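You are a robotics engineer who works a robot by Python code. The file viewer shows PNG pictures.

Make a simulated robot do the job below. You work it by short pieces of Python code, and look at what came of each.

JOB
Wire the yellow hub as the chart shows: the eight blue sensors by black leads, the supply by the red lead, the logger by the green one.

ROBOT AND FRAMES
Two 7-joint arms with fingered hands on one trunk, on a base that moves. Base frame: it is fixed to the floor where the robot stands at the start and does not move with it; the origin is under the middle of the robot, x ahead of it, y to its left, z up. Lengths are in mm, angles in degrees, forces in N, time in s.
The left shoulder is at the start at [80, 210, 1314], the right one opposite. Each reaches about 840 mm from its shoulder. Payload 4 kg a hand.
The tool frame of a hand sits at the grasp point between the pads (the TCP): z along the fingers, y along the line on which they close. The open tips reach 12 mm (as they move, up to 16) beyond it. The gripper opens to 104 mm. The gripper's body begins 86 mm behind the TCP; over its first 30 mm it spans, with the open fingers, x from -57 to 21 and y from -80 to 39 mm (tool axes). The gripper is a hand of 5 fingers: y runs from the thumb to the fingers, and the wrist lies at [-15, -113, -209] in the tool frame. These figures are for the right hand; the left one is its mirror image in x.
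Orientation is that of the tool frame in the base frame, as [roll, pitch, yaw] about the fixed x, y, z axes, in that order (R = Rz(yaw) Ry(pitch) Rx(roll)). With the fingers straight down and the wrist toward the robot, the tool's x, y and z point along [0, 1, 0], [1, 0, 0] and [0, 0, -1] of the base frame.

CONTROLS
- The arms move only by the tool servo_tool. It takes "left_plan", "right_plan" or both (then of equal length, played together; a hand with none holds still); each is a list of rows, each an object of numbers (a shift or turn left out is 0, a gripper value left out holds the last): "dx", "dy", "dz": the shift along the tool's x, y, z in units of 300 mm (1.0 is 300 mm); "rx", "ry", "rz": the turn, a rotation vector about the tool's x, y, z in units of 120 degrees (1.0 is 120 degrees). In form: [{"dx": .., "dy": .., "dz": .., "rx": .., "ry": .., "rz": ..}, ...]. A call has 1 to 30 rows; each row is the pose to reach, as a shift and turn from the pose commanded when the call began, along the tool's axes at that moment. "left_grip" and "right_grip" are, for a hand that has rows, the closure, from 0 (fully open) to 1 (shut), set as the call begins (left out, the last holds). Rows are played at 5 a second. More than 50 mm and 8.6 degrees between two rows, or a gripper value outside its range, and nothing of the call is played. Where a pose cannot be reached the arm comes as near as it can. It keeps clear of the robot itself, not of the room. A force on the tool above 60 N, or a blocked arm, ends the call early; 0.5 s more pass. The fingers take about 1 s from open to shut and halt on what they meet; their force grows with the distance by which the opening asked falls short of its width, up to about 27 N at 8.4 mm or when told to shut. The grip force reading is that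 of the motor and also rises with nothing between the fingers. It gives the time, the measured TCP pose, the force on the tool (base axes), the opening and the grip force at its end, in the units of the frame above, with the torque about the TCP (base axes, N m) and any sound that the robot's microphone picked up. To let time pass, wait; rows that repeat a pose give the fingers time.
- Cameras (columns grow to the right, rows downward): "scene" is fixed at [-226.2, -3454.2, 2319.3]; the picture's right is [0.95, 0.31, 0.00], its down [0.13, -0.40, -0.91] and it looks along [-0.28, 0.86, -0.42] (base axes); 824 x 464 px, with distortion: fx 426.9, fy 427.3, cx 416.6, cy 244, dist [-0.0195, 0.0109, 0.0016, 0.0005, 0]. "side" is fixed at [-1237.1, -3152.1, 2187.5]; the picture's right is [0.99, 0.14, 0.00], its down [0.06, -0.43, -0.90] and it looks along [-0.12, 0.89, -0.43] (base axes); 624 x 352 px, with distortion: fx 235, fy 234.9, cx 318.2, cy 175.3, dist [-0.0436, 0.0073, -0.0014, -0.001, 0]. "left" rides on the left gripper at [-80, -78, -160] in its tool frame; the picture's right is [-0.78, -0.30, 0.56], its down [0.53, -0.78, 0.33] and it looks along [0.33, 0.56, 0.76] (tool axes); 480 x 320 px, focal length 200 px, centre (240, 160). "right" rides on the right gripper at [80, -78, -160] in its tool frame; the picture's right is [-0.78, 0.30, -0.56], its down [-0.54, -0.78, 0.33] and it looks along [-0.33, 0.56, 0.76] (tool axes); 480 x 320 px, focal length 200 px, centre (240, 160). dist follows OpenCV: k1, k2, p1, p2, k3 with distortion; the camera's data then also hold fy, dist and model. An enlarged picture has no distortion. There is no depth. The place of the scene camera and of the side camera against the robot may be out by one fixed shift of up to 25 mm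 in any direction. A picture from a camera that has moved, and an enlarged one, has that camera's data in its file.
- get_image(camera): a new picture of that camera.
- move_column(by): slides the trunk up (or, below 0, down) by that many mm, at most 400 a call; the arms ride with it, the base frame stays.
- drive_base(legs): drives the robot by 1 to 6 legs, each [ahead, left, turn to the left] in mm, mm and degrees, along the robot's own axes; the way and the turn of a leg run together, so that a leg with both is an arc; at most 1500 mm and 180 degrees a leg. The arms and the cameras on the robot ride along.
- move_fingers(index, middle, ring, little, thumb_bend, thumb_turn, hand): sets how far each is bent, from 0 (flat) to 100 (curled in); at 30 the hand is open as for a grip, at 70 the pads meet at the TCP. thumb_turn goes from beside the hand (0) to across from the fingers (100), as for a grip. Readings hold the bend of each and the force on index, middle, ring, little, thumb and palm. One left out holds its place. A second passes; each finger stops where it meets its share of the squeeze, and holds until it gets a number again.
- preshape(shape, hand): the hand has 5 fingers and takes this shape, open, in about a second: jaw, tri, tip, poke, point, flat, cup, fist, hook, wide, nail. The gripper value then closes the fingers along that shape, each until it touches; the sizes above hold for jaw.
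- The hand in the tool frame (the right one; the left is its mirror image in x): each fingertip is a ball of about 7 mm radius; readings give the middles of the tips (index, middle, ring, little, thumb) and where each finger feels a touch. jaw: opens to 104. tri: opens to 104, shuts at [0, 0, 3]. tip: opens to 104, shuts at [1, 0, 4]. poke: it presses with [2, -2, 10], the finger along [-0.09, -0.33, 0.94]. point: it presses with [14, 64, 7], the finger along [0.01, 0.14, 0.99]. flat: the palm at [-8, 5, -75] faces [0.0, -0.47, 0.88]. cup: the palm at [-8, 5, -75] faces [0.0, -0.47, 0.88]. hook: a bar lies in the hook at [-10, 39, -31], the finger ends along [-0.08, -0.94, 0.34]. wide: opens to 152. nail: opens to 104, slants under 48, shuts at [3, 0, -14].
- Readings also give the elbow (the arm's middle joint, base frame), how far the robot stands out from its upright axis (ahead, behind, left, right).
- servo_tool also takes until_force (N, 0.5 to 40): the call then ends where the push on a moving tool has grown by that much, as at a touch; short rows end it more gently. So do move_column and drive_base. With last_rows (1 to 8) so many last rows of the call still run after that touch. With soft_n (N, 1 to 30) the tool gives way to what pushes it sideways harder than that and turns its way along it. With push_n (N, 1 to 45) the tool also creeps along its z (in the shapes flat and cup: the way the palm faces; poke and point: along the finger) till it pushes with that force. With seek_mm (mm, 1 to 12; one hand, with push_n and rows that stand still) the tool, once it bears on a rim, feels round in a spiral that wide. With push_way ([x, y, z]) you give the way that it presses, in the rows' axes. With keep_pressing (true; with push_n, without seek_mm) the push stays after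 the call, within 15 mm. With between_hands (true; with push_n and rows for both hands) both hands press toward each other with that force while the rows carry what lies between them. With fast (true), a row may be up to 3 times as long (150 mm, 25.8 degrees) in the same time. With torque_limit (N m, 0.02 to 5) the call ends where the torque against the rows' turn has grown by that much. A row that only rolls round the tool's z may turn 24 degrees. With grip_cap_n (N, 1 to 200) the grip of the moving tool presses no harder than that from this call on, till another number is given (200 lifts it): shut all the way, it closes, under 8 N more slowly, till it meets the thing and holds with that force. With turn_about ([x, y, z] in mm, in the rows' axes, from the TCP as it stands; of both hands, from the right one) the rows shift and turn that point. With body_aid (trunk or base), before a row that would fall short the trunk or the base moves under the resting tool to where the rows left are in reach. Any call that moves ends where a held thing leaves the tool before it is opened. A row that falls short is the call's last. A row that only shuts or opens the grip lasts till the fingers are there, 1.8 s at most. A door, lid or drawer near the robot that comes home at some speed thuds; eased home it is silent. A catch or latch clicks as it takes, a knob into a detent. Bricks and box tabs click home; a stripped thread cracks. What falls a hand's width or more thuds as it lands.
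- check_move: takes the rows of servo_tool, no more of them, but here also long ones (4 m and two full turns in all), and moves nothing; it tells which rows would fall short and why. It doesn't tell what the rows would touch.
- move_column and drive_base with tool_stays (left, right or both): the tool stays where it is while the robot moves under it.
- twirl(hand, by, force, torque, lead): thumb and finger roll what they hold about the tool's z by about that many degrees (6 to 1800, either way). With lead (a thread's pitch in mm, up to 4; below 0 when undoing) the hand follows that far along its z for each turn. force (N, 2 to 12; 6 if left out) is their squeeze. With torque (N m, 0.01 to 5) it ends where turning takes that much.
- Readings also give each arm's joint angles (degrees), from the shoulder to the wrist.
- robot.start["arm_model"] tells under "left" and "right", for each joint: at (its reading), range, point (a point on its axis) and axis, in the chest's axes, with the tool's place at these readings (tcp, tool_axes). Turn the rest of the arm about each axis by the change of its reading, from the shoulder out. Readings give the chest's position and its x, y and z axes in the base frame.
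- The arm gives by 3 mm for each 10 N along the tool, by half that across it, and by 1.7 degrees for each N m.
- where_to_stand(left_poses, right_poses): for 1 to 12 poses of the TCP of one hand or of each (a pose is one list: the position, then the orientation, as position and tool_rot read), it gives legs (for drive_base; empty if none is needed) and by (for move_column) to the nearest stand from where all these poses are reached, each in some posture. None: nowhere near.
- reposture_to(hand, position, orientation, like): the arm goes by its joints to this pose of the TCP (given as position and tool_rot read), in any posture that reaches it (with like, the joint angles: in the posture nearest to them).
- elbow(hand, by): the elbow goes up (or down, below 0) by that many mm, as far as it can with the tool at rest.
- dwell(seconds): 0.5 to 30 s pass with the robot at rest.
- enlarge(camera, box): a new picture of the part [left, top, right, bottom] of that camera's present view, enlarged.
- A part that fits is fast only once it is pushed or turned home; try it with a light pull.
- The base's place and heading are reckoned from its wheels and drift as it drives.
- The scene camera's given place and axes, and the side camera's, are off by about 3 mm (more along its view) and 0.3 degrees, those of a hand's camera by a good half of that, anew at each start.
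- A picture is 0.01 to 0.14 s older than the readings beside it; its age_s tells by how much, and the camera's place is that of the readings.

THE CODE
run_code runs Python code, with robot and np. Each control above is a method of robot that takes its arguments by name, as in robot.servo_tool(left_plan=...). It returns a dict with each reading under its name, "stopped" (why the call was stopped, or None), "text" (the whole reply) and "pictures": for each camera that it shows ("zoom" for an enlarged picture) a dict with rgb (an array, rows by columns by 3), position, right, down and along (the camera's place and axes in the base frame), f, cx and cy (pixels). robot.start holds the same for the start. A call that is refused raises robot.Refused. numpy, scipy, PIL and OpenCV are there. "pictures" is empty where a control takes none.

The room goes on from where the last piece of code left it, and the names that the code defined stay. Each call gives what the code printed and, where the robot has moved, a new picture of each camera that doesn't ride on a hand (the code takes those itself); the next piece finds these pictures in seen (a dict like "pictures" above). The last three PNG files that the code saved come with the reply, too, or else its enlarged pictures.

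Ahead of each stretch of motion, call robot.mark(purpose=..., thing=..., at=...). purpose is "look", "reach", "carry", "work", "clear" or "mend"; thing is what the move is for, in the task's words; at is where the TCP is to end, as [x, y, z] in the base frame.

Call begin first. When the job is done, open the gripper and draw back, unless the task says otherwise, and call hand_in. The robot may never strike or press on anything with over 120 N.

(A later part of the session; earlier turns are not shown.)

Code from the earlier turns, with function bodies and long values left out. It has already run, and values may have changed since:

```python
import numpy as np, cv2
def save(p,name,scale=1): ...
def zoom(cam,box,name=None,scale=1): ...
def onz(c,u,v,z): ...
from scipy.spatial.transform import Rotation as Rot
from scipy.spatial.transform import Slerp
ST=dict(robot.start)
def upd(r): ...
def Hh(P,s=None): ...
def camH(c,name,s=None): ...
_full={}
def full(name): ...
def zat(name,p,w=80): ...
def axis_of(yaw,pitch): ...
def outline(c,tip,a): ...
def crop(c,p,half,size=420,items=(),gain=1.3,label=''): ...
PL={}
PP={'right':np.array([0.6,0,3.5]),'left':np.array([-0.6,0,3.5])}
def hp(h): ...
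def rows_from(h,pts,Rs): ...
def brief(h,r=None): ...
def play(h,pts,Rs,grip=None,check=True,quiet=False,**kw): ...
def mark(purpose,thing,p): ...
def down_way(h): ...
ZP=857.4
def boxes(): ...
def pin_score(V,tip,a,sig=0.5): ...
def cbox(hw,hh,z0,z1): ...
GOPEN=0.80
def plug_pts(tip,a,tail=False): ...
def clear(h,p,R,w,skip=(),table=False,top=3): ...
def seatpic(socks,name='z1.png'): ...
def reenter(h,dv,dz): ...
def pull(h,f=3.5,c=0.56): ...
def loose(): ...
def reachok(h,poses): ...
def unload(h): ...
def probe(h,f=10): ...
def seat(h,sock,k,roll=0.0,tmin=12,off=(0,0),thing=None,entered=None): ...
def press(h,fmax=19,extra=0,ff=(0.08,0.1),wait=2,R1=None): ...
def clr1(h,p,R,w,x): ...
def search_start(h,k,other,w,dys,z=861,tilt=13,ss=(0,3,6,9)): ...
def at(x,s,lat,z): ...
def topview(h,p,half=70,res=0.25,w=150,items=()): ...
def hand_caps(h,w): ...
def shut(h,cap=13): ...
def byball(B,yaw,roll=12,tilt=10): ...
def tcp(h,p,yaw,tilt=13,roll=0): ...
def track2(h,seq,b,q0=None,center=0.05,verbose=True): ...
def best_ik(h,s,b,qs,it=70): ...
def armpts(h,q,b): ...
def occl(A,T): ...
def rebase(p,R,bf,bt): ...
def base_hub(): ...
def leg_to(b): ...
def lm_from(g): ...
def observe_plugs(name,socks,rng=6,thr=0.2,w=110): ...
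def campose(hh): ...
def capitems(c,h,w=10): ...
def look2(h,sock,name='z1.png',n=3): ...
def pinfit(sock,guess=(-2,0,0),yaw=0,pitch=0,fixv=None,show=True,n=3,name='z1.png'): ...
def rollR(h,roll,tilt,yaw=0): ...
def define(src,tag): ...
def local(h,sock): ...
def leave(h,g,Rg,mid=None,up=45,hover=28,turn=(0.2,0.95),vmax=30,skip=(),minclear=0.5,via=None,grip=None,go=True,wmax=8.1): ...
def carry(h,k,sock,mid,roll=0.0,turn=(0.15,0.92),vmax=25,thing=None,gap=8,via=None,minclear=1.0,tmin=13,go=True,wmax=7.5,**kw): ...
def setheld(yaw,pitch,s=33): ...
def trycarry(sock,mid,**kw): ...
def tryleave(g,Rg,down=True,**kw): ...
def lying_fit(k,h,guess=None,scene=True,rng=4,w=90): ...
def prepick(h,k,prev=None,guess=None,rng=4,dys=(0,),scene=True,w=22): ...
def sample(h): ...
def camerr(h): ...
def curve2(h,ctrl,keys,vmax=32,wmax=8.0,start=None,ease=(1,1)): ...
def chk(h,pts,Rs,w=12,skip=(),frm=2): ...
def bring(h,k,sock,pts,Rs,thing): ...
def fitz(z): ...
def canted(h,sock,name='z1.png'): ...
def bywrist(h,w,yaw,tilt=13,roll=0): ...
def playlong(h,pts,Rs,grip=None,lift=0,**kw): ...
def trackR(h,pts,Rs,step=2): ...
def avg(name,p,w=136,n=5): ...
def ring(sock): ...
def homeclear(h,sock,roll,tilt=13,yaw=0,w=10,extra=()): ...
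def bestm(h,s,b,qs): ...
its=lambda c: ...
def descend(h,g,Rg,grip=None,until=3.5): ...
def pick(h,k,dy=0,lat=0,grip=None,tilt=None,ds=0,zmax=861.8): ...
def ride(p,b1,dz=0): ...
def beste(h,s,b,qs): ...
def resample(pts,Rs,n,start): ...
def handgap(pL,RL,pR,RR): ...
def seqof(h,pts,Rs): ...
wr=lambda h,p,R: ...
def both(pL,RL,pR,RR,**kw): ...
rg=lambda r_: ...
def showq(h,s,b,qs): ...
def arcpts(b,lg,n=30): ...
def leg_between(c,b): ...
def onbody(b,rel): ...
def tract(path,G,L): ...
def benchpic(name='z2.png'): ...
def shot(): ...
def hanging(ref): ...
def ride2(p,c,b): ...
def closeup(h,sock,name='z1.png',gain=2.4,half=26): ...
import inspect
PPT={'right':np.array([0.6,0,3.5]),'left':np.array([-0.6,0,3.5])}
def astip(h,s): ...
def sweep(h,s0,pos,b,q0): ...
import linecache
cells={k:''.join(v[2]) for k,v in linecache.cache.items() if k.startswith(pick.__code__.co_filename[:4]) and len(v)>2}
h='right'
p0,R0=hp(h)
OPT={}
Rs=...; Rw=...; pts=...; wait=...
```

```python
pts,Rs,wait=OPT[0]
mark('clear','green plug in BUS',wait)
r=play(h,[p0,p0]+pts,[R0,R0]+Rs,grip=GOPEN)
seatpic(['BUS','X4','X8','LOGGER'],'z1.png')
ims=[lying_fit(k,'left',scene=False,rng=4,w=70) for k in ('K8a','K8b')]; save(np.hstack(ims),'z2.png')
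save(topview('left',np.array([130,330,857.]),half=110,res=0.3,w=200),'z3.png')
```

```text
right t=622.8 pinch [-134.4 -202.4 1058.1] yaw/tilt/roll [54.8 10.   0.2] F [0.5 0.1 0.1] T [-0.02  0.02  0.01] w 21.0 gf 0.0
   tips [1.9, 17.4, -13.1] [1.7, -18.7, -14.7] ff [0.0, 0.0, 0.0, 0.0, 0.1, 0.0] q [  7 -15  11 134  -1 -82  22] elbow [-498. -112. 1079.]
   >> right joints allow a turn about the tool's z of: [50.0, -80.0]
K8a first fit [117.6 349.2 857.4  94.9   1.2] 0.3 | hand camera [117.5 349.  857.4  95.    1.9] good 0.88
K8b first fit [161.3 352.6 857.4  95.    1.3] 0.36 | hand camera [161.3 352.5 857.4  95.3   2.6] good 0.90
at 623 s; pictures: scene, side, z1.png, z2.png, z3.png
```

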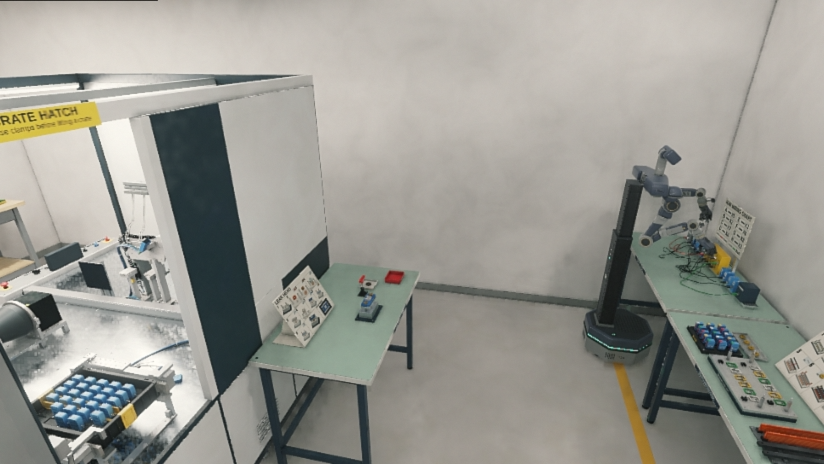

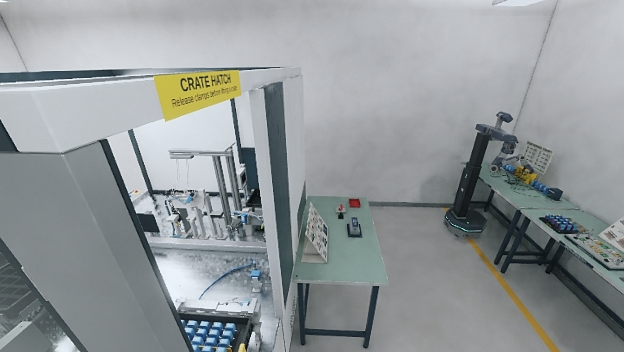

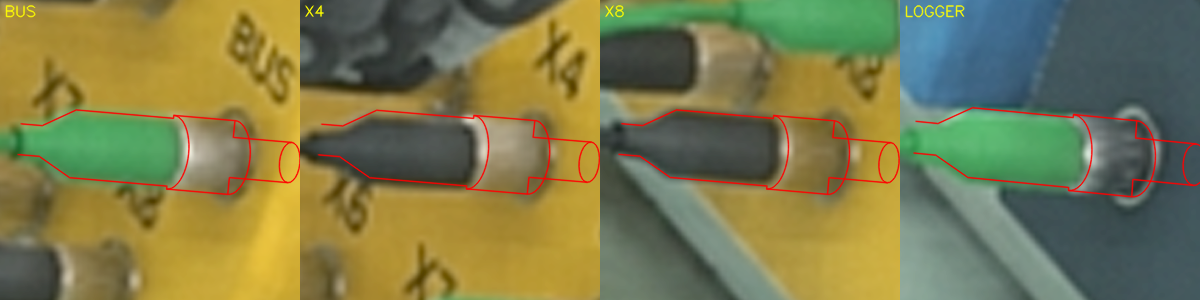

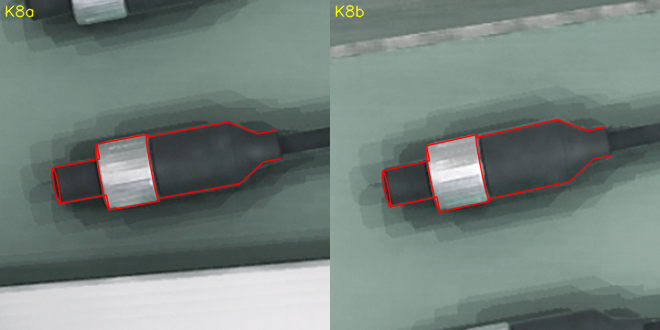

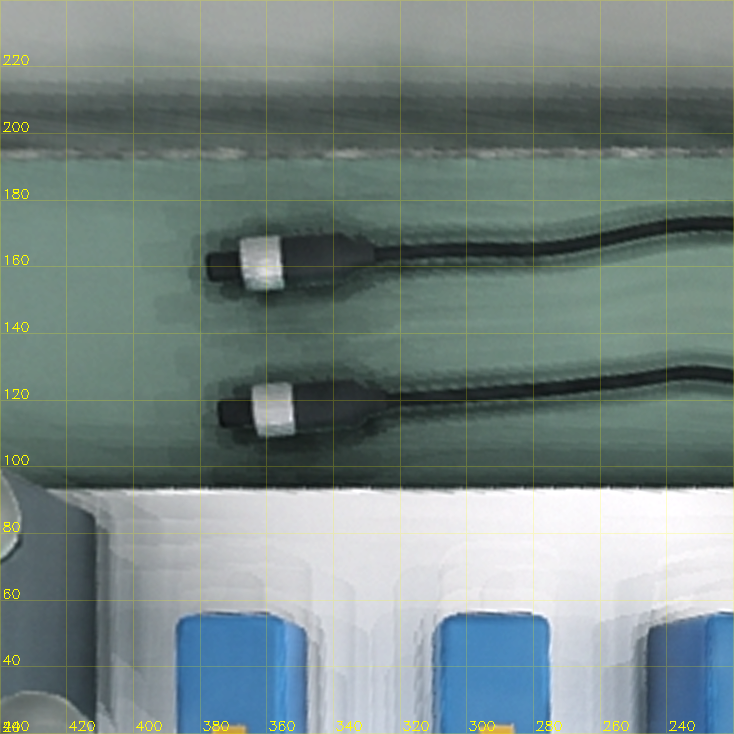

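```python
h='left'; xa=PL['K8a']; g=at(xa,50,0,ZP)
mark('reach','black lead for sensor E (behind the rail)',g)
r=upd(robot.preshape(shape='tip',hand='left')); PP['left']=PPT['left'].copy(); brief(h,r); print(ST['left_fingertips'],ST['left_bend'])
Rg=tcp(h,g,-85,8,15)[1]
pts,Rs=curve2(h,[[100,345,1040],g+[3,0,110],g+[0,0,30],g],[(0.6,Rg)],vmax=30)
print(len(pts),robot.check_move(left_plan=rows_from(h,pts,Rs))['text'][:400])
o=track2(h,[astip(h,s) for s in seqof(h,pts,Rs)[::3]+seqof(h,pts,Rs)[-1:]],(*base_hub(),ST['chest position'][2]))
save(cv2.resize(full('left')['rgb'],(960,640)),'z2.png')
```

```text
left t=623.7 pinch [  38.7  369.3 1070.3] yaw/tilt/roll [-64.5  11.1 -17.8] F [ 0.2 -0.2  0.1] T [0.   0.02 0.02] w 90.3 gf 0.0
   tips [-0.4, 58.1, 1.7] [-1.4, -57.2, 2.6] ff [0.0, 0.0, 0.0, 0.0, 0.0, 0.0] q [ 60  68 -81  89  60 -78  52] elbow [-288.  545. 1251.]
[[-0.4, 58.1, 1.7], [7.4, -2.4, -47.9], [24.9, -7.7, -55.2], [37.0, -7.9, -62.0], [-1.4, -57.2, 2.6]] [32.0, 93.0, 95.0, 96.0, 36.0, 98.0]
11 every row is in reach
left fingertips at the last pose, as now bent (base frame): [[1125.0, 165.0, 844.0], [1076.0, 171.0, 907.0], [1070.0, 188.0, 912.0], [1068.0, 199.0, 918.0], [1015.0, 143.0, 875.0]]
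   [  49.  370. 1084.  -70.   11.   18.] err 0.0 margin 38 wrist 405 [ 59.  68. -81.  88.  60. -77.  51.] elbow [-278.  548. 1251.]
   [  99.  345. 1030.  -81.    9.   16.] err 0.0 margin 48 wrist 461 [ 48.  66. -83.  72.  60. -67.  37.] elbow [-235.  515. 1241.]
   [121. 329. 948. -85.   8.  15.] err 0.0 margin 54 wrist 508 [ 39.  60. -84.  57.  58. -55.  29.] elbow [-217.  479. 1212.]
   [124. 325. 880. -85.   8.  15.] err 0.0 margin 41 wrist 541 [ 33.  54. -83.  44.  58. -46.  23.] elbow [-212.  449. 1188.]
   [124. 325. 875. -85.   8.  15.] err 0.0 margin 40 wrist 544 [ 33.  54. -82.  43.  58. -46.  22.] elbow [-212.  446. 1186.]
at 624 s; pictures: scene, side, z2.png
```

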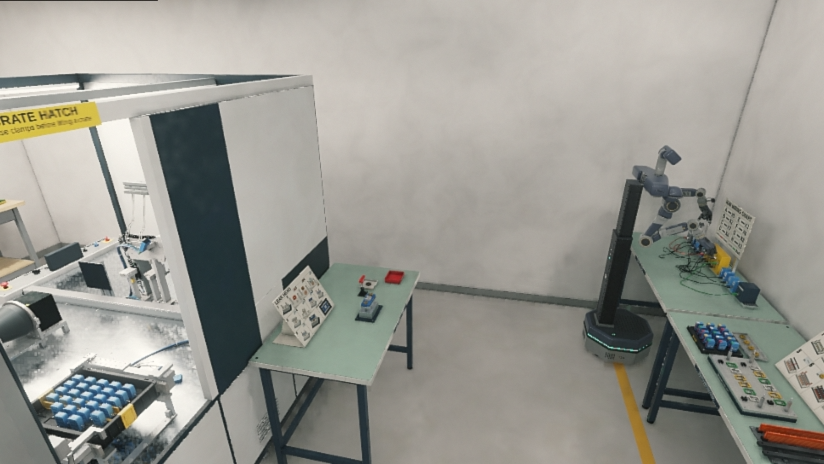

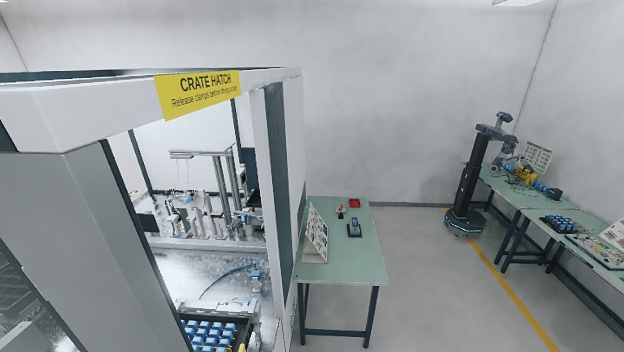

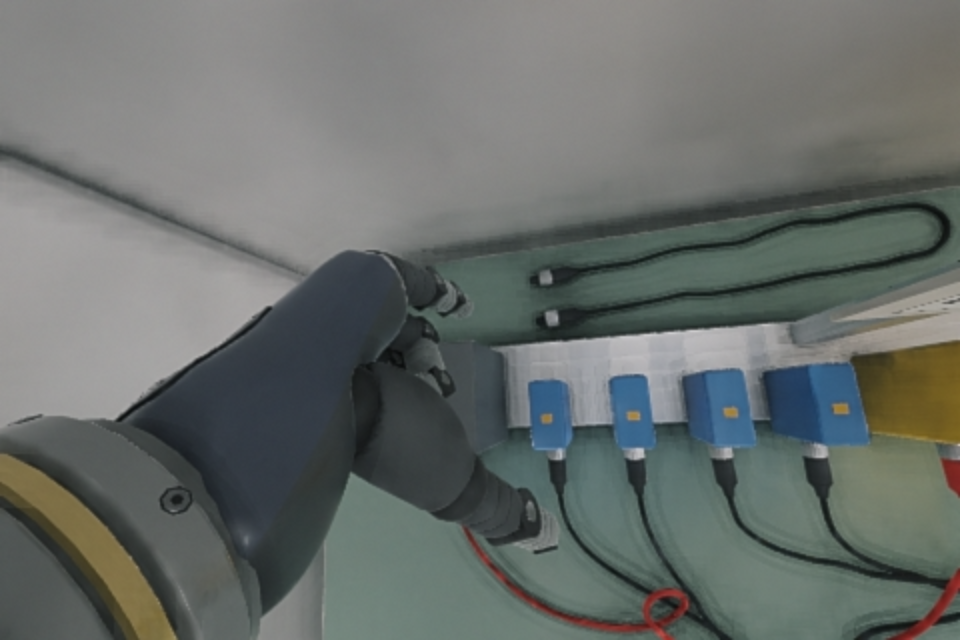

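```python
for rl in (5,8,12,15,20):
    print(rl,clear(h,g,tcp(h,g,-85,8,rl)[1],20,skip=('K8a','K8b'),top=5))
Rg=tcp(h,g,-85,8,12)[1]
pts,Rs=curve2(h,[[100,340,1065],g+[5,0,130],g+[0,0,30]],[(0.7,Rg)],vmax=28)
res_=chk(h,pts,Rs,w=25,skip=('K8a','K8b'),frm=0); print(res_)
if res_[1][0][0]>8:
    r=play(h,pts,Rs,grip=0.885); sample(h)
    print(ST['left_fingertips'],ST['left_bend'],camerr(h).round(1))
    save(cv2.resize(full('left')['rgb'],(960,640)),'z2.png')
    save(zat('left',g+[0,0,20],110)['rgb'],'z1.png'); save(zat('scene',g+[0,0,60],136)['rgb'],'z3.png')
```

```text
5 [(5.9, 'rail', 'thumb tip'), (10.3, 'A', 'thumb base'), (11.2, 'B', 'thumb base'), (17.0, 'supply', 'wrist'), (32.9, 'chart', 'camera')]
8 [(7.5, 'rail', 'thumb tip'), (12.6, 'A', 'thumb base'), (13.8, 'B', 'thumb base'), (17.8, 'supply', 'wrist'), (32.4, 'chart', 'camera')]
12 [(9.5, 'rail', 'thumb tip'), (16.1, 'A', 'thumb base'), (17.5, 'B', 'thumb base'), (18.6, 'supply', 'wrist'), (34.0, 'chart', 'camera')]
15 [(11.0, 'rail', 'thumb tip'), (18.9, 'A', 'thumb base'), (19.4, 'supply', 'wrist'), (20.3, 'B', 'thumb mid'), (37.6, 'chart', 'camera')]
20 [(13.4, 'rail', 'thumb tip'), (22.4, 'supply', 'wrist'), (23.1, 'B', 'thumb mid'), (23.8, 'A', 'thumb base'), (46.7, 'chart', 'camera')]
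(11, [(14.9, 'A', 'thumb base', 10), (16.2, 'B', 'thumb base', 10)], 'every row is in reach')
left t=628.6 pinch [119.4 322.5 887.7] yaw/tilt/roll [-83.3   7.9 -12.3] F [-0.1 -1.   1. ] T [ 0.03 -0.03  0.  ] w 10.2 gf 0.0
   tips [-1.3, 11.7, 3.4] [-0.3, -13.7, 2.2] ff [0.0, 0.0, 0.1, 0.0, 0.0, 0.1] q [ 38  56 -86  52  56 -47  28] elbow [-226.  461. 1195.]
   >> left joints allow a turn about the tool's z of: [50.0, -80.0]
[[-1.3, 11.7, 3.4], [8.6, -2.9, -46.6], [24.9, -7.7, -55.2], [37.0, -7.9, -62.0], [-0.3, -13.7, 2.2]] [65.0, 93.0, 95.0, 96.0, 66.0, 100.0] [-1.2 -0.1  0.1]
at 629 s; pictures: scene, side, z2.png, z1.png, z3.png
```

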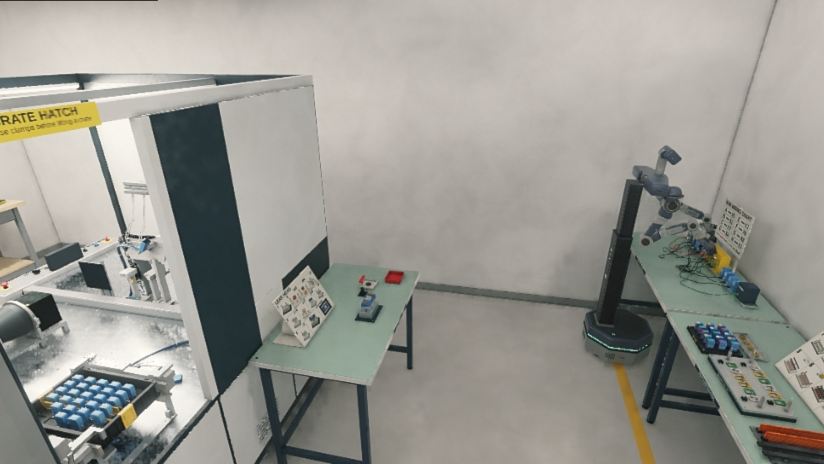

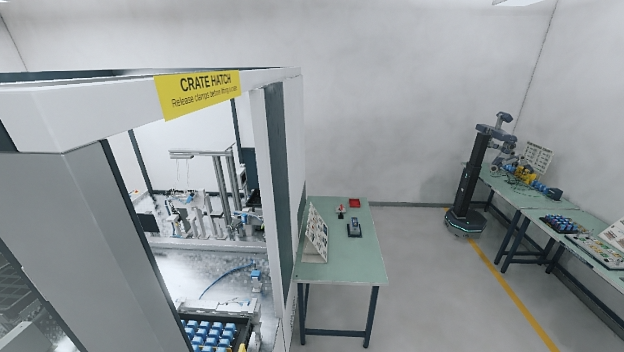

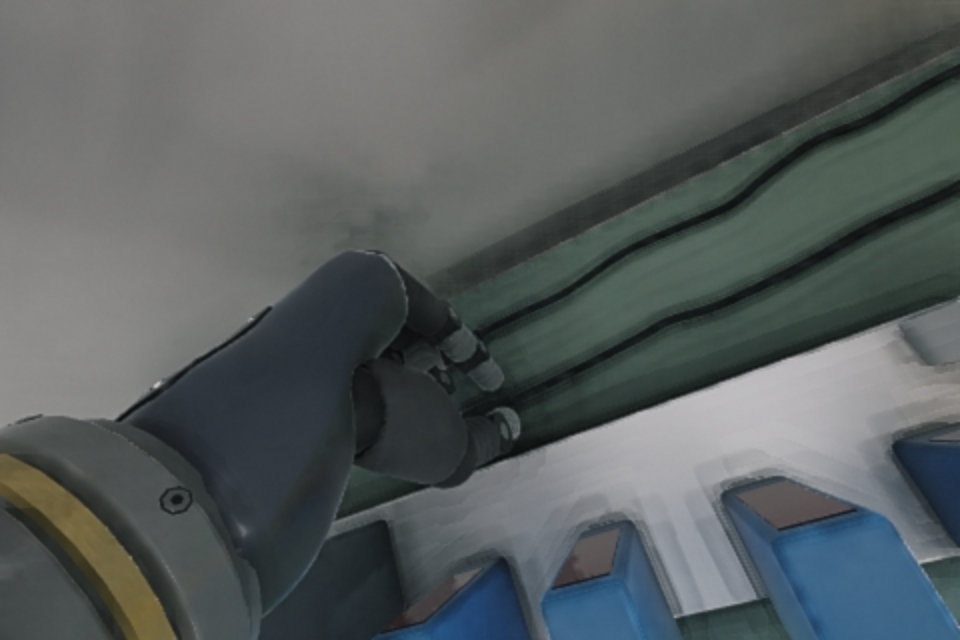

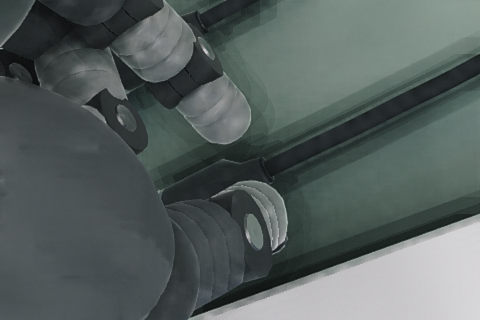

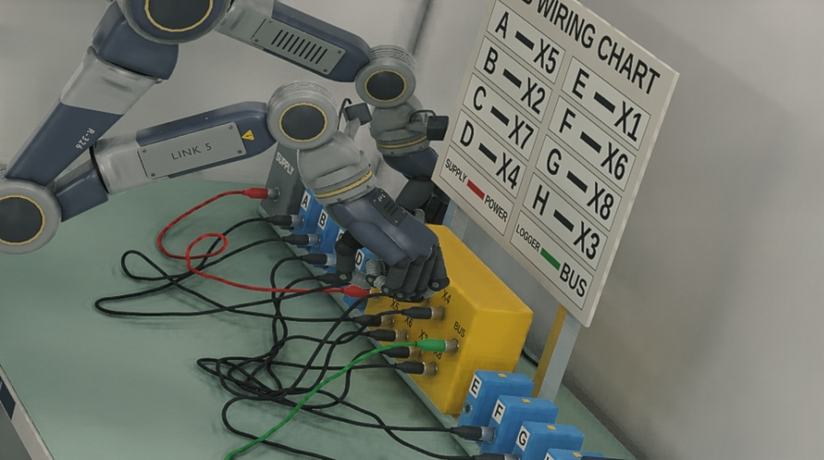

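```python
c=camH(zat('left',g+[0,0,20],110),'left'); p,R=hp(h); pe=p+camerr(h)
def ontool(px,py,x):
    d=c['along']+c['right']*(px-c['cx'])/c['f']+c['down']*(py-c['cy'])/c['f']; o=R.T@(c['position']-pe)+PP[h]; d=R.T@d; return o+d*(x-o[0])/d[0]
print('thumb IP screw',ontool(255,232,-9.5).round(1),'index DIP',ontool(205,50,-8.5).round(1))
tips=np.array(ST['left_fingertips']); T_=lambda q:pe+R@(np.array(q)-PP[h])
d0=(T_(tips[0])-c['position']); d0/=np.linalg.norm(d0); e1=np.cross(d0,[0,0,1]); e1/=np.linalg.norm(e1); e2=np.cross(d0,e1); th=np.linspace(0,2*np.pi,40)
circ=lambda q,r_:T_(q)+r_*(np.outer(np.cos(th),e1)+np.outer(np.sin(th),e2))
a=axis_of(xa[3],0)
it=[(circ(tips[0],6.5),(0,255,255)),(circ(tips[4],8),(0,255,255))]+outline(c,xa[:3]+25*a,a)+[(np.array([[93,v_,866] for v_ in (250,400)]),(255,255,0))]
save(crop(c,g+[0,0,15],40,800,it,gain=1.8),'z1.png')
print(onz(c,266,168,857.4).round(1),at(xa,51.3,0,ZP).round(1)); print([onz(c,*q,866).round(1) for q in ((200,316),(470,215))])
```

```text
thumb IP screw [ -9.5 -23.6 -15.9] index DIP [-8.5 22.4 -6.7]
[118.9 324.1 857.4] [119.8 322.8 857.4]
[array([ 90.3, 349.9, 866. ]), array([ 91.2, 280.6, 866. ])]
at 629 s; pictures: z1.png
```

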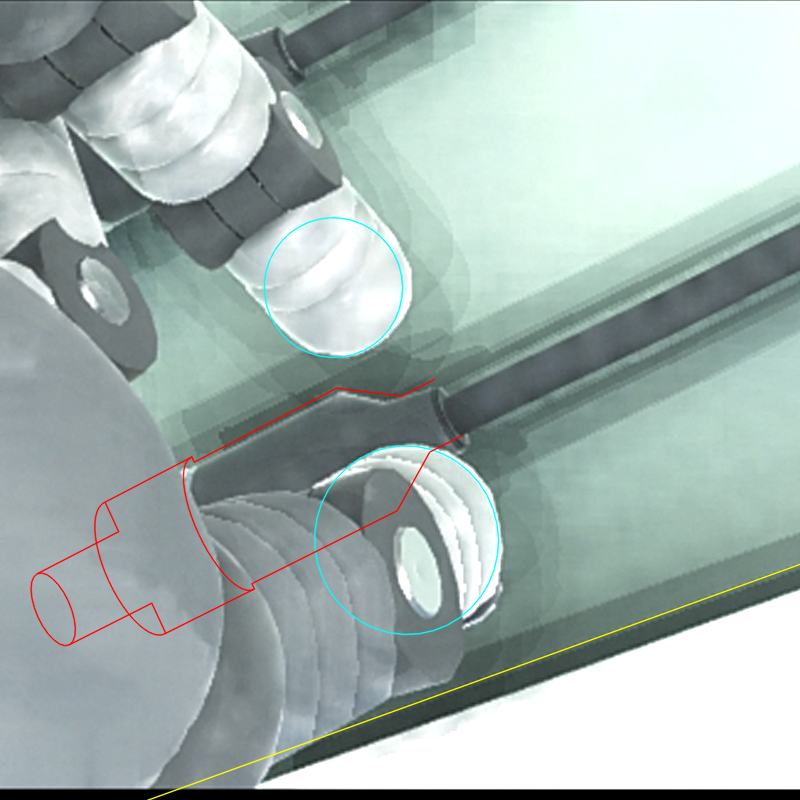

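```python
ce=camerr(h); tail=np.array([118.9,324.1,ZP]); g=tail+1.6*axis_of(95,0)-np.r_[ce[:2],0]+[0.3,0,0]
Rg=tcp(h,g,-85,6,3.5)[1]; print(clear(h,g,Rg,20,skip=('K8a','K8b'),top=5))
p0,R0=hp(h); sl=Slerp([0,1],Rot.from_matrix([R0,Rg]))
zs=[883,878,873,868.5,865,862.3,860,858.5,857.2,856]
pts=[np.r_[p0[:2]+(g[:2]-p0[:2])*min(1,(i+1)/3),z] for i,z in enumerate(zs)]; Rs=[sl(min(1,(i+1)/4)).as_matrix() for i in range(len(zs))]
mark('reach','black lead for sensor E (behind the rail)',g)
r=play(h,pts,Rs,until_force=3.5); sample(h); print(camerr(h).round(1))
save(np.clip(cv2.resize(zat('left',g,60)['rgb'],(960,640)).astype(float)*1.7,0,255).astype(np.uint8),'z1.png')
```

```text
[(5.4, 'rail', 'thumb tip'), (10.0, 'A', 'thumb base'), (10.4, 'B', 'thumb base'), (20.1, 'supply', 'wrist'), (29.4, 'chart', 'camera')]
left t=631.3 pinch [120.8 327.4 858.6] yaw/tilt/roll [-84.6   6.   -3.3] F [-0.1 -0.2  0.4] T [ 0.01 -0.03  0.04] w 11.9 gf 0.1
   tips [-0.9, 13.4, 4.4] [-0.3, -13.7, 2.2] ff [0.2, 0.1, 0.1, 0.0, 0.0, 0.0] q [ 42  50 -89  55  41 -37  35] elbow [-247.  463. 1173.]
   >> left joints allow a turn about the tool's z of: [10.0, -80.0] | stopped in row 10 (left hand): the force on the tool changed by as much as was asked; the commanded pose now lies on the row's line, as far along as the tool got
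[ 1.7 -0.3  0. ]
at 631 s; pictures: scene, side, z1.png
```

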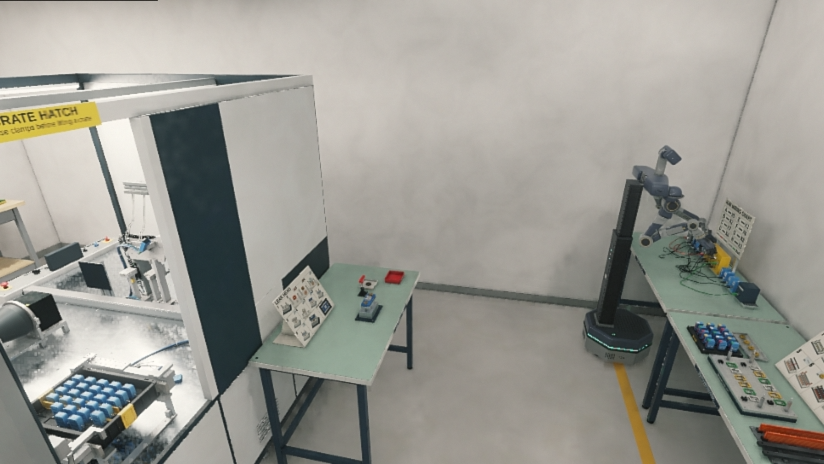

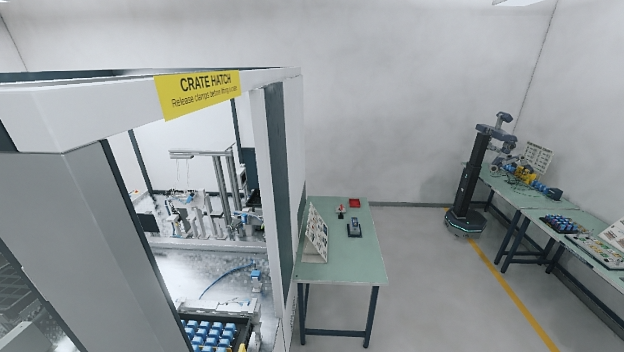

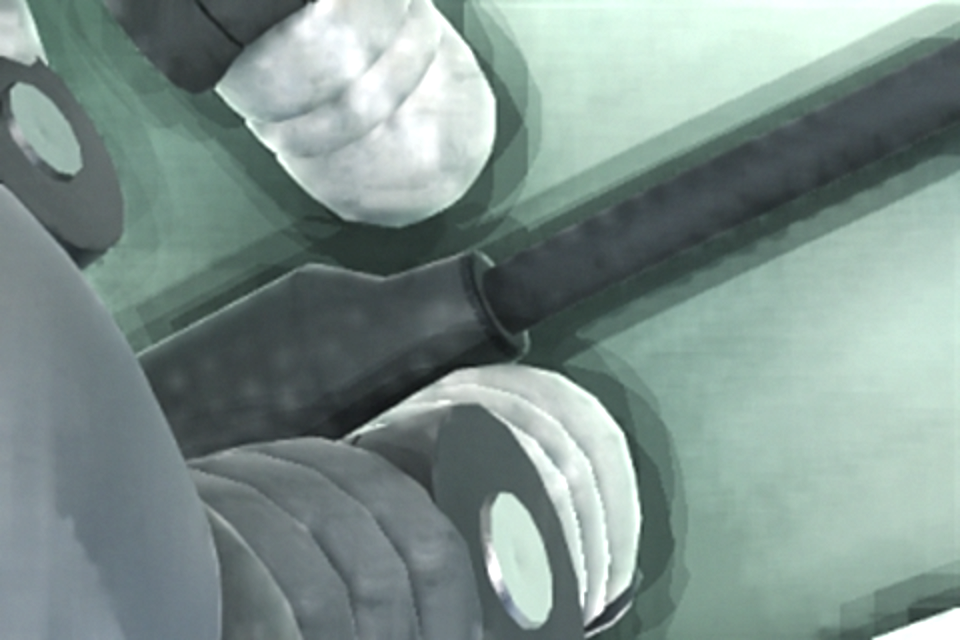

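```python
r=upd(robot.servo_tool(left_plan=[{},{}],left_grip=1.0,grip_cap_n=10,push_n=2.0,push_way=down_way(h))); brief(h,r); sample(h)
def neck(name='z1.png'):
    p,R=hp(h); im=np.clip(cv2.resize(zoom('left',[215,175,275,215])['rgb'],(720,480)).astype(float)*1.6,0,255).astype(np.uint8); return im
N0=neck(); save(N0,'z1.png')
```

```text
left t=633.1 pinch [120.4 327.1 858.3] yaw/tilt/roll [-84.6   5.9  -3.3] F [ 0.5 -0.2  2.2] T [-0.   -0.01  0.  ] w 3.1 gf 10.3
   tips [-0.9, 7.4, 4.2] [0.1, -9.3, 3.0] ff [9.6, 0.1, 0.0, 0.0, 8.7, 0.0] q [ 42  50 -89  55  40 -37  35] elbow [-247.  463. 1173.]
   >> left_mean force: [0.08, -0.39, 2.22] | left_touch: [[0.2, 3.6, 4.9], -, -, -, [1.6, -4.0, 4.2]] | right_mean force: [0.23, -0.29, -0.03] | left joints allow a turn about the tool's z of: [10.0, -80.0]
at 633 s; pictures: scene, side, z1.png
```

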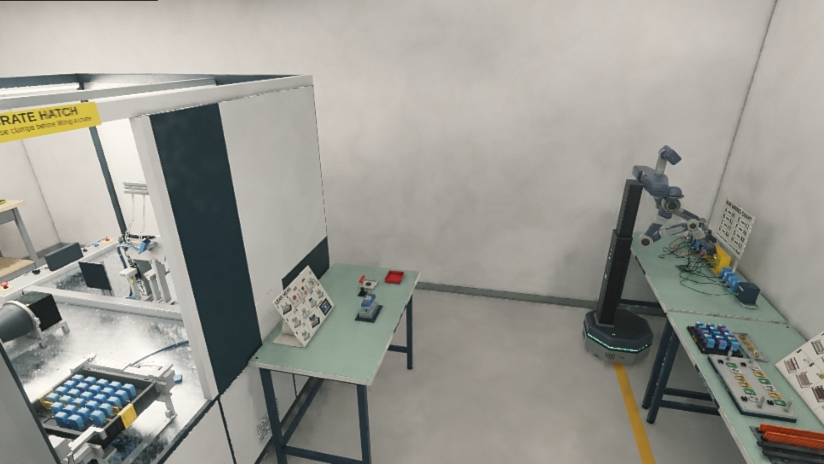

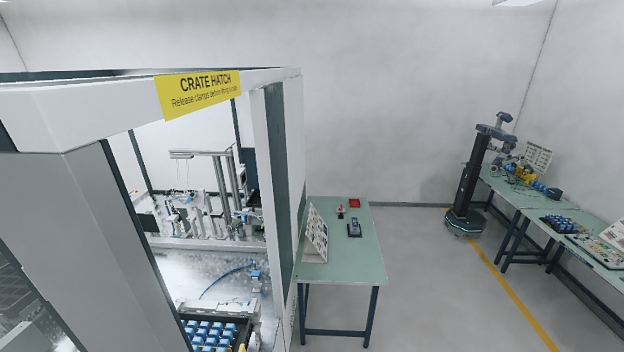

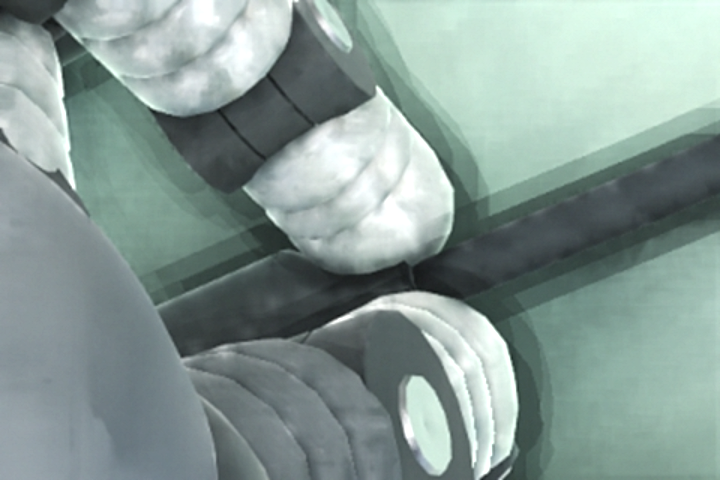

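```python
b=base_hub(); zc=ST['chest position'][2]; print(b,zc)
lift=[(121,330,960,-85,6,3),(124,335,1100,-86,5,-10),(130,340,1300,-88,3,-35),(138,348,1500,-90,0,-55),(142,352,1660,-90,0,-65)]
o=track2(h,[astip(h,s) for s in lift],(*b,zc)); q=o[-1][2]
b6=(b[0]-330,b[1],b[2],zc)
lay=[(-205,385,1530,-95,0,-55),(-270,392,1490,-100,0,-50),(-335,375,1420,-110,0,-42),(-370,300,1330,-120,2,-32),(-372,150,1180,-135,4,-18),(-370,0,1020,-150,6,-5),(-345,-75,930,-158,6,0),(-315,-88,858,-160,6,2)]
o=track2(h,[astip(h,s) for s in lay],b6,q0=q)
```

```text
[-485.5134884    87.35854871    0.15171714] 1363.6
   [121. 330. 979. -85.   6.   3.] err 0.0 margin 59 wrist 463 [ 48.  56. -85.  72.  42. -52.  37.] elbow [-251.  497. 1196.]
   [ 120.  335. 1118.  -86.    5.  -10.] err 0.0 margin 52 wrist 389 [ 55.  63. -79.  92.  37. -60.  41.] elbow [-267.  527. 1223.]
   [ 119.  339. 1315.  -88.    3.  -35.] err 0.0 margin 40 wrist 326 [ 58.  72. -65. 107.  32. -61.  44.] elbow [-268.  549. 1264.]
   [ 123.  346. 1510.  -90.    0.  -55.] err 0.0 margin 37 wrist 350 [ 53.  87. -49. 101.  34. -59.  42.] elbow [-237.  548. 1334.]
   [ 125.  350. 1667.  -90.    0.  -65.] err 0.0 margin 21 wrist 421 [ 46. 102. -38.  83.  39. -56.  33.] elbow [-205.  520. 1411.]
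   [-221.  385. 1540.  -95.    0.  -55.] err 0.0 margin 39 wrist 371 [ 55.  85. -38.  96.  49. -57.  23.] elbow [-573.  550. 1321.]
   [-285.  393. 1501. -100.    0.  -50.] err 0.0 margin 40 wrist 328 [ 64.  79. -34. 106.  63. -64.  17.] elbow [-618.  567. 1291.]
   [-348.  378. 1433. -110.    0.  -42.] err 0.0 margin 32 wrist 289 [ 72.  70. -32. 115.  79. -72.   6.] elbow [-659.  564. 1243.]
   [-379.  304. 1345. -120.    2.  -32.] err 0.0 margin 23 wrist 246 [ 71.  61. -41. 124.  81. -76.   5.] elbow [-663.  543. 1203.]
   [-377.  154. 1197. -135.    4.  -18.] err 0.0 margin 26 wrist 261 [ 53.  51. -69. 121.  59. -69.   6.] elbow [-612.  493. 1168.]
   [-371.    2. 1038. -150.    6.   -5.] err 0.0 margin 57 wrist 397 [ 21.  48. -78.  90.  53. -57.   1.] elbow [-534.  397. 1161.]
   [-345.  -74.  949. -158.    6.    0.] err 0.0 margin 54 wrist 510 [ -4.  52. -73.  56.  65. -46. -16.] elbow [-500.  304. 1173.]
   [-315.  -88.  877. -160.    6.    2.] err 0.0 margin 21 wrist 578 [-21.  54. -63.  24.  82. -40. -42.] elbow [-506.  231. 1179.]
at 633 s; pictures: none, as the robot has not moved
```

```python
p0,R0=hp(h); e=np.array([124,333,1010.]); Re=tcp(h,e,-86,5,0)[1]
zs=[862,869,878,890,905,923,943,963,981,995,1005,1010]; sl=Slerp([0,1],Rot.from_matrix([R0,Re]))
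pts=[np.r_[p0[:2]+(e[:2]-p0[:2])*(z-858)/152,z] for z in zs]; Rs=[sl(max(0,(z-900)/110)).as_matrix() for z in zs]
mark('carry','black lead for sensor E, out from behind the rail',[142,352,1660])
r=play(h,pts,Rs); sample(h)
N1=neck(); save(np.hstack([N0,N1]),'z1.png'); save(cv2.resize(full('left')['rgb'],(960,640)),'z2.png')
```

```text
left t=635.9 pinch [ 124.8  332.8 1011.2] yaw/tilt/roll [-86.2   4.9   0. ] F [ 0.7 -0.3 -0.6] T [-0.02  0.02 -0.01] w 3.2 gf 10.1
   tips [-0.9, 7.4, 4.2] [0.8, -9.3, 2.9] ff [7.4, 0.0, 0.0, 0.1, 7.4, 0.0] q [ 50  61 -85  78  43 -55  38] elbow [-254.  504. 1220.]
   >> left_touch: [[-0.1, 4.2, 5.1], -, -, -, [0.9, -3.3, 3.9]] | left joints allow a turn about the tool's z of: [100.0, -120.0]
at 636 s; pictures: scene, side, z1.png, z2.png
```

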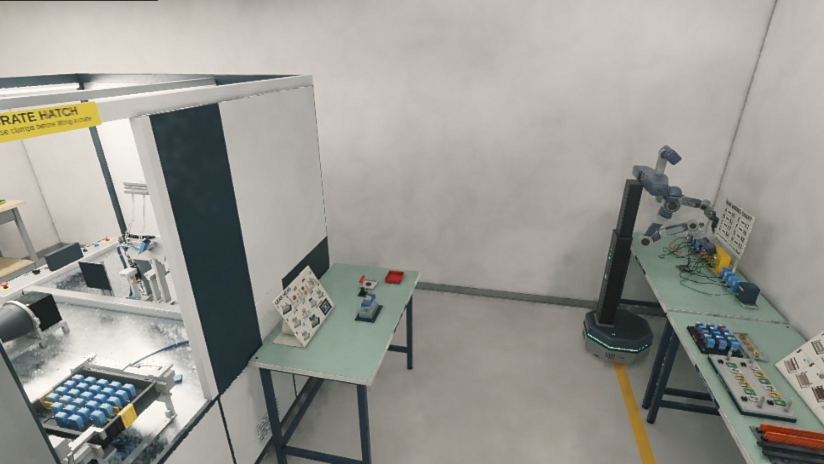

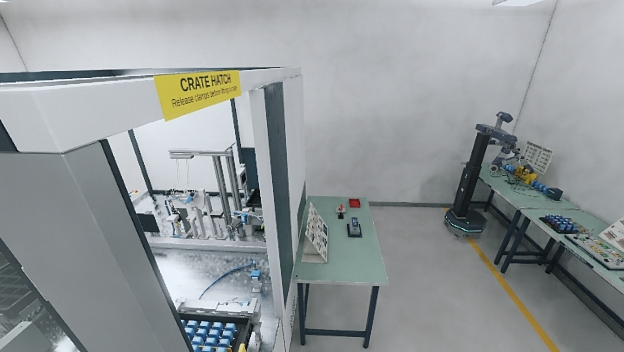

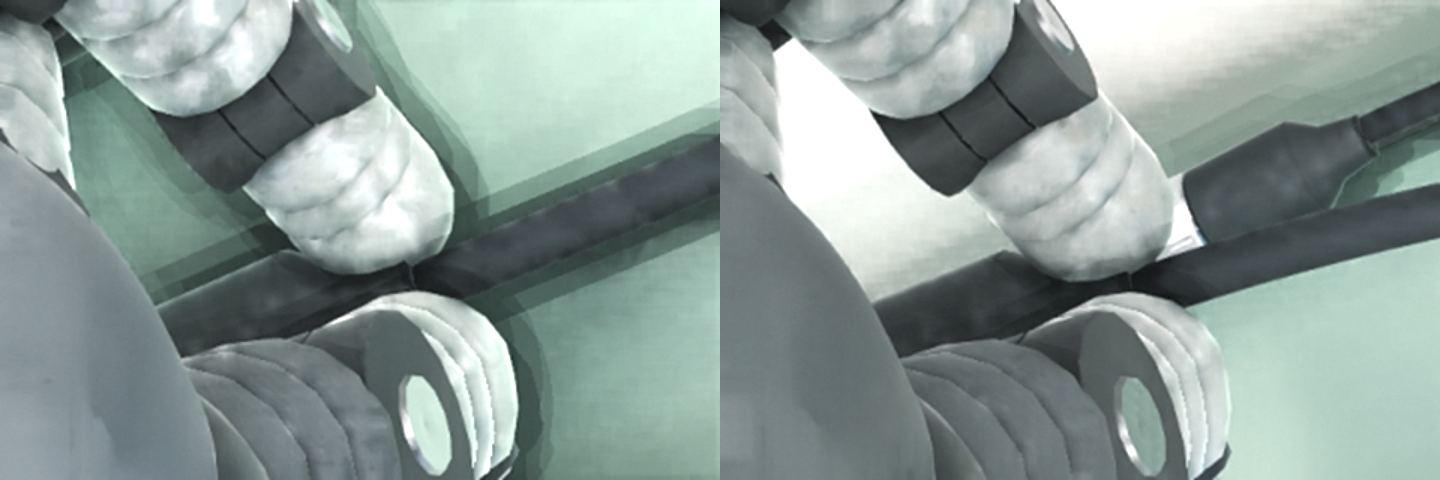

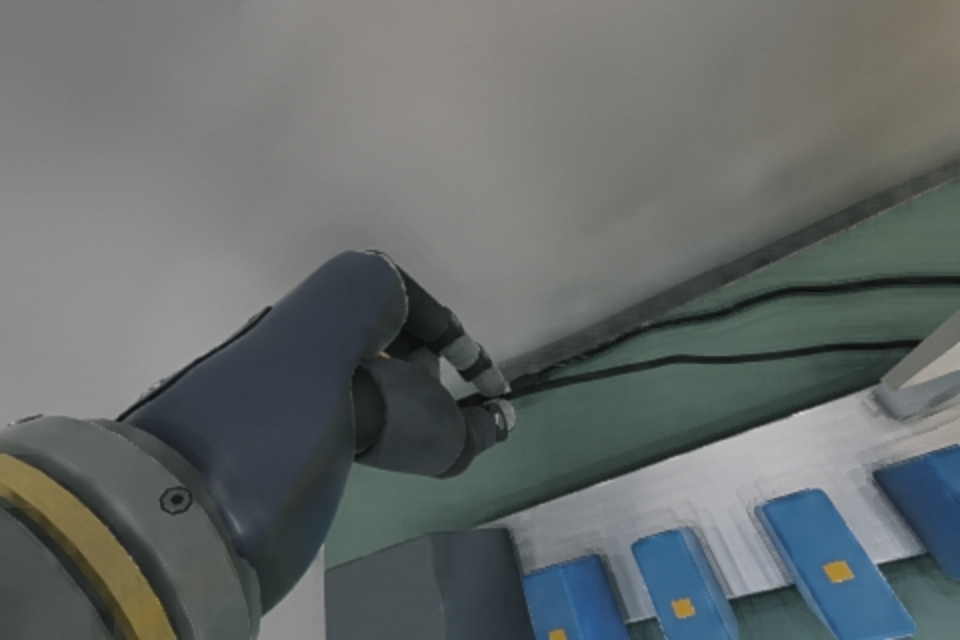

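```python
c=camH(full('left'),'left'); m=onz(c,275,186,ZP); print(m.round(1))
save(topview('left',np.array([150,290,857.]),half=110,res=0.3,w=220),'z3.png')
```

```text
[191.6 338.7 857.4]
at 639 s; pictures: z3.png
```

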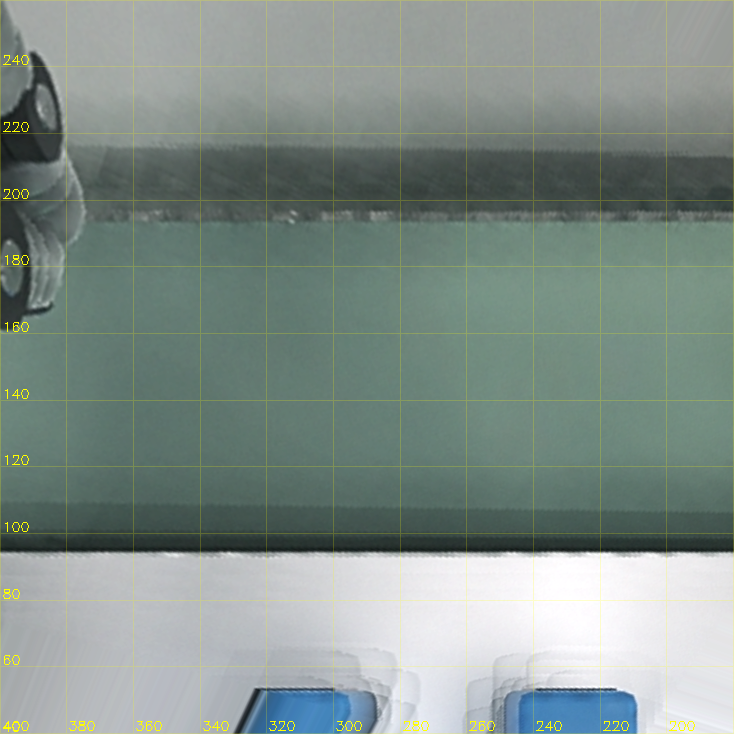

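```python
r=robot.get_image(camera='left'); print(r['text'][:1500]); upd(r); _full.clear()
save(cv2.resize(r['pictures']['left']['rgb'],(960,640)),'z2.png')
save(np.hstack([N1,neck()]),'z1.png')
save(zoom('scene',[600,130,824,400])['rgb'],'z3.png')
```

```text
taken
at 642 s; pictures: z2.png, z1.png, z3.png
```

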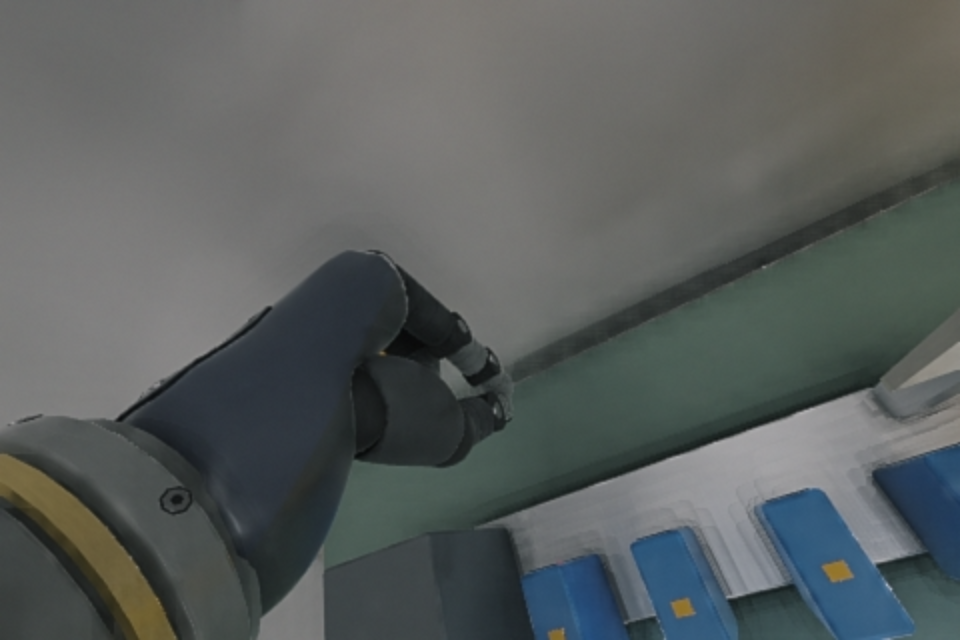

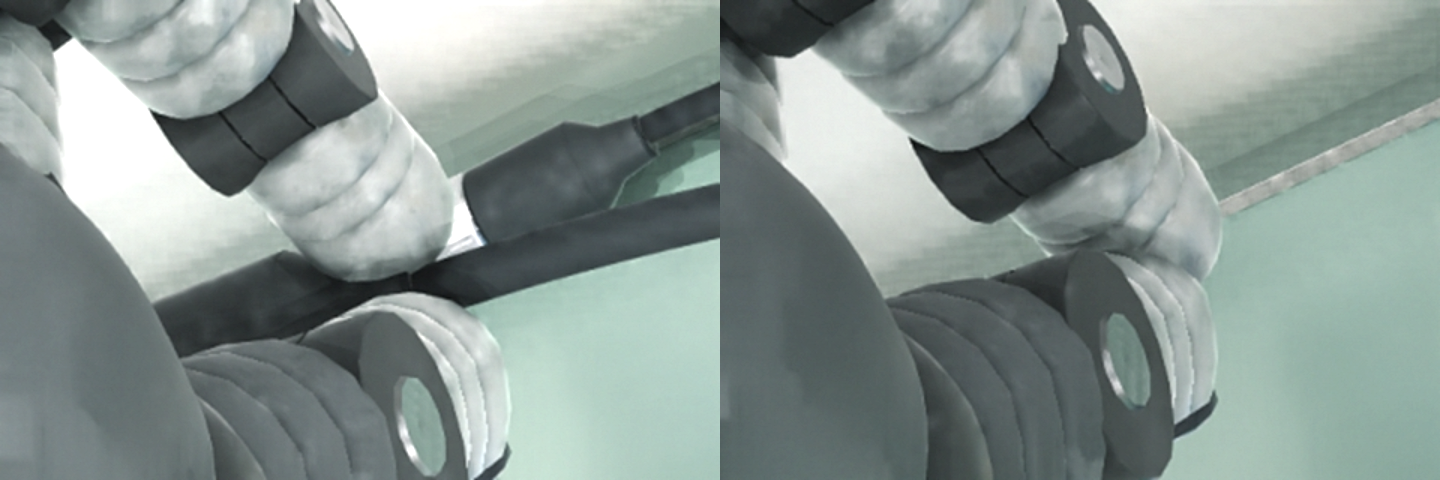

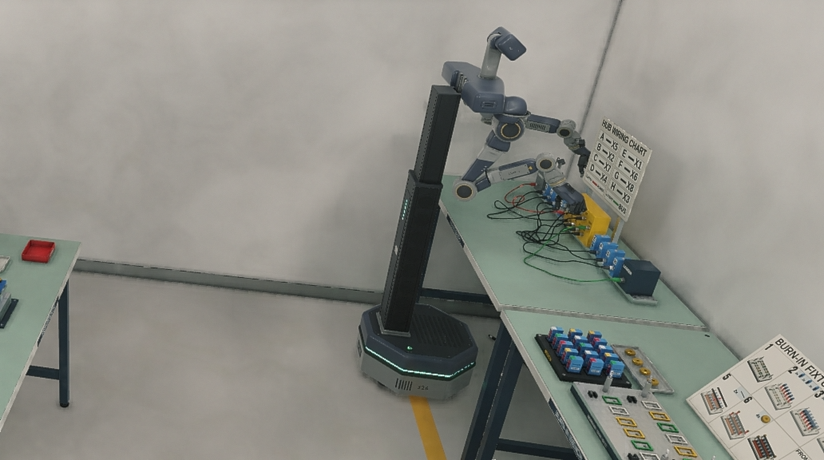

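```python
for nm in ('scene','side'):
    c0=full(nm); print(nm,Hh(c0['position']).round(0))
zs=zoom('side',[455,160,559,240]); save(np.clip(zs['rgb'].astype(float)*1.3,0,255).astype(np.uint8),'z1.png',1.5)
zc_=zoom('scene',[600,280,736,380]); save(np.clip(zc_['rgb'].astype(float)*1.6,0,255).astype(np.uint8),'z2.png',1.3)
```

```text
scene [-1536. -3134.  2319.]
side [-2511. -2731.  2188.]
at 642 s; pictures: z1.png, z2.png
```

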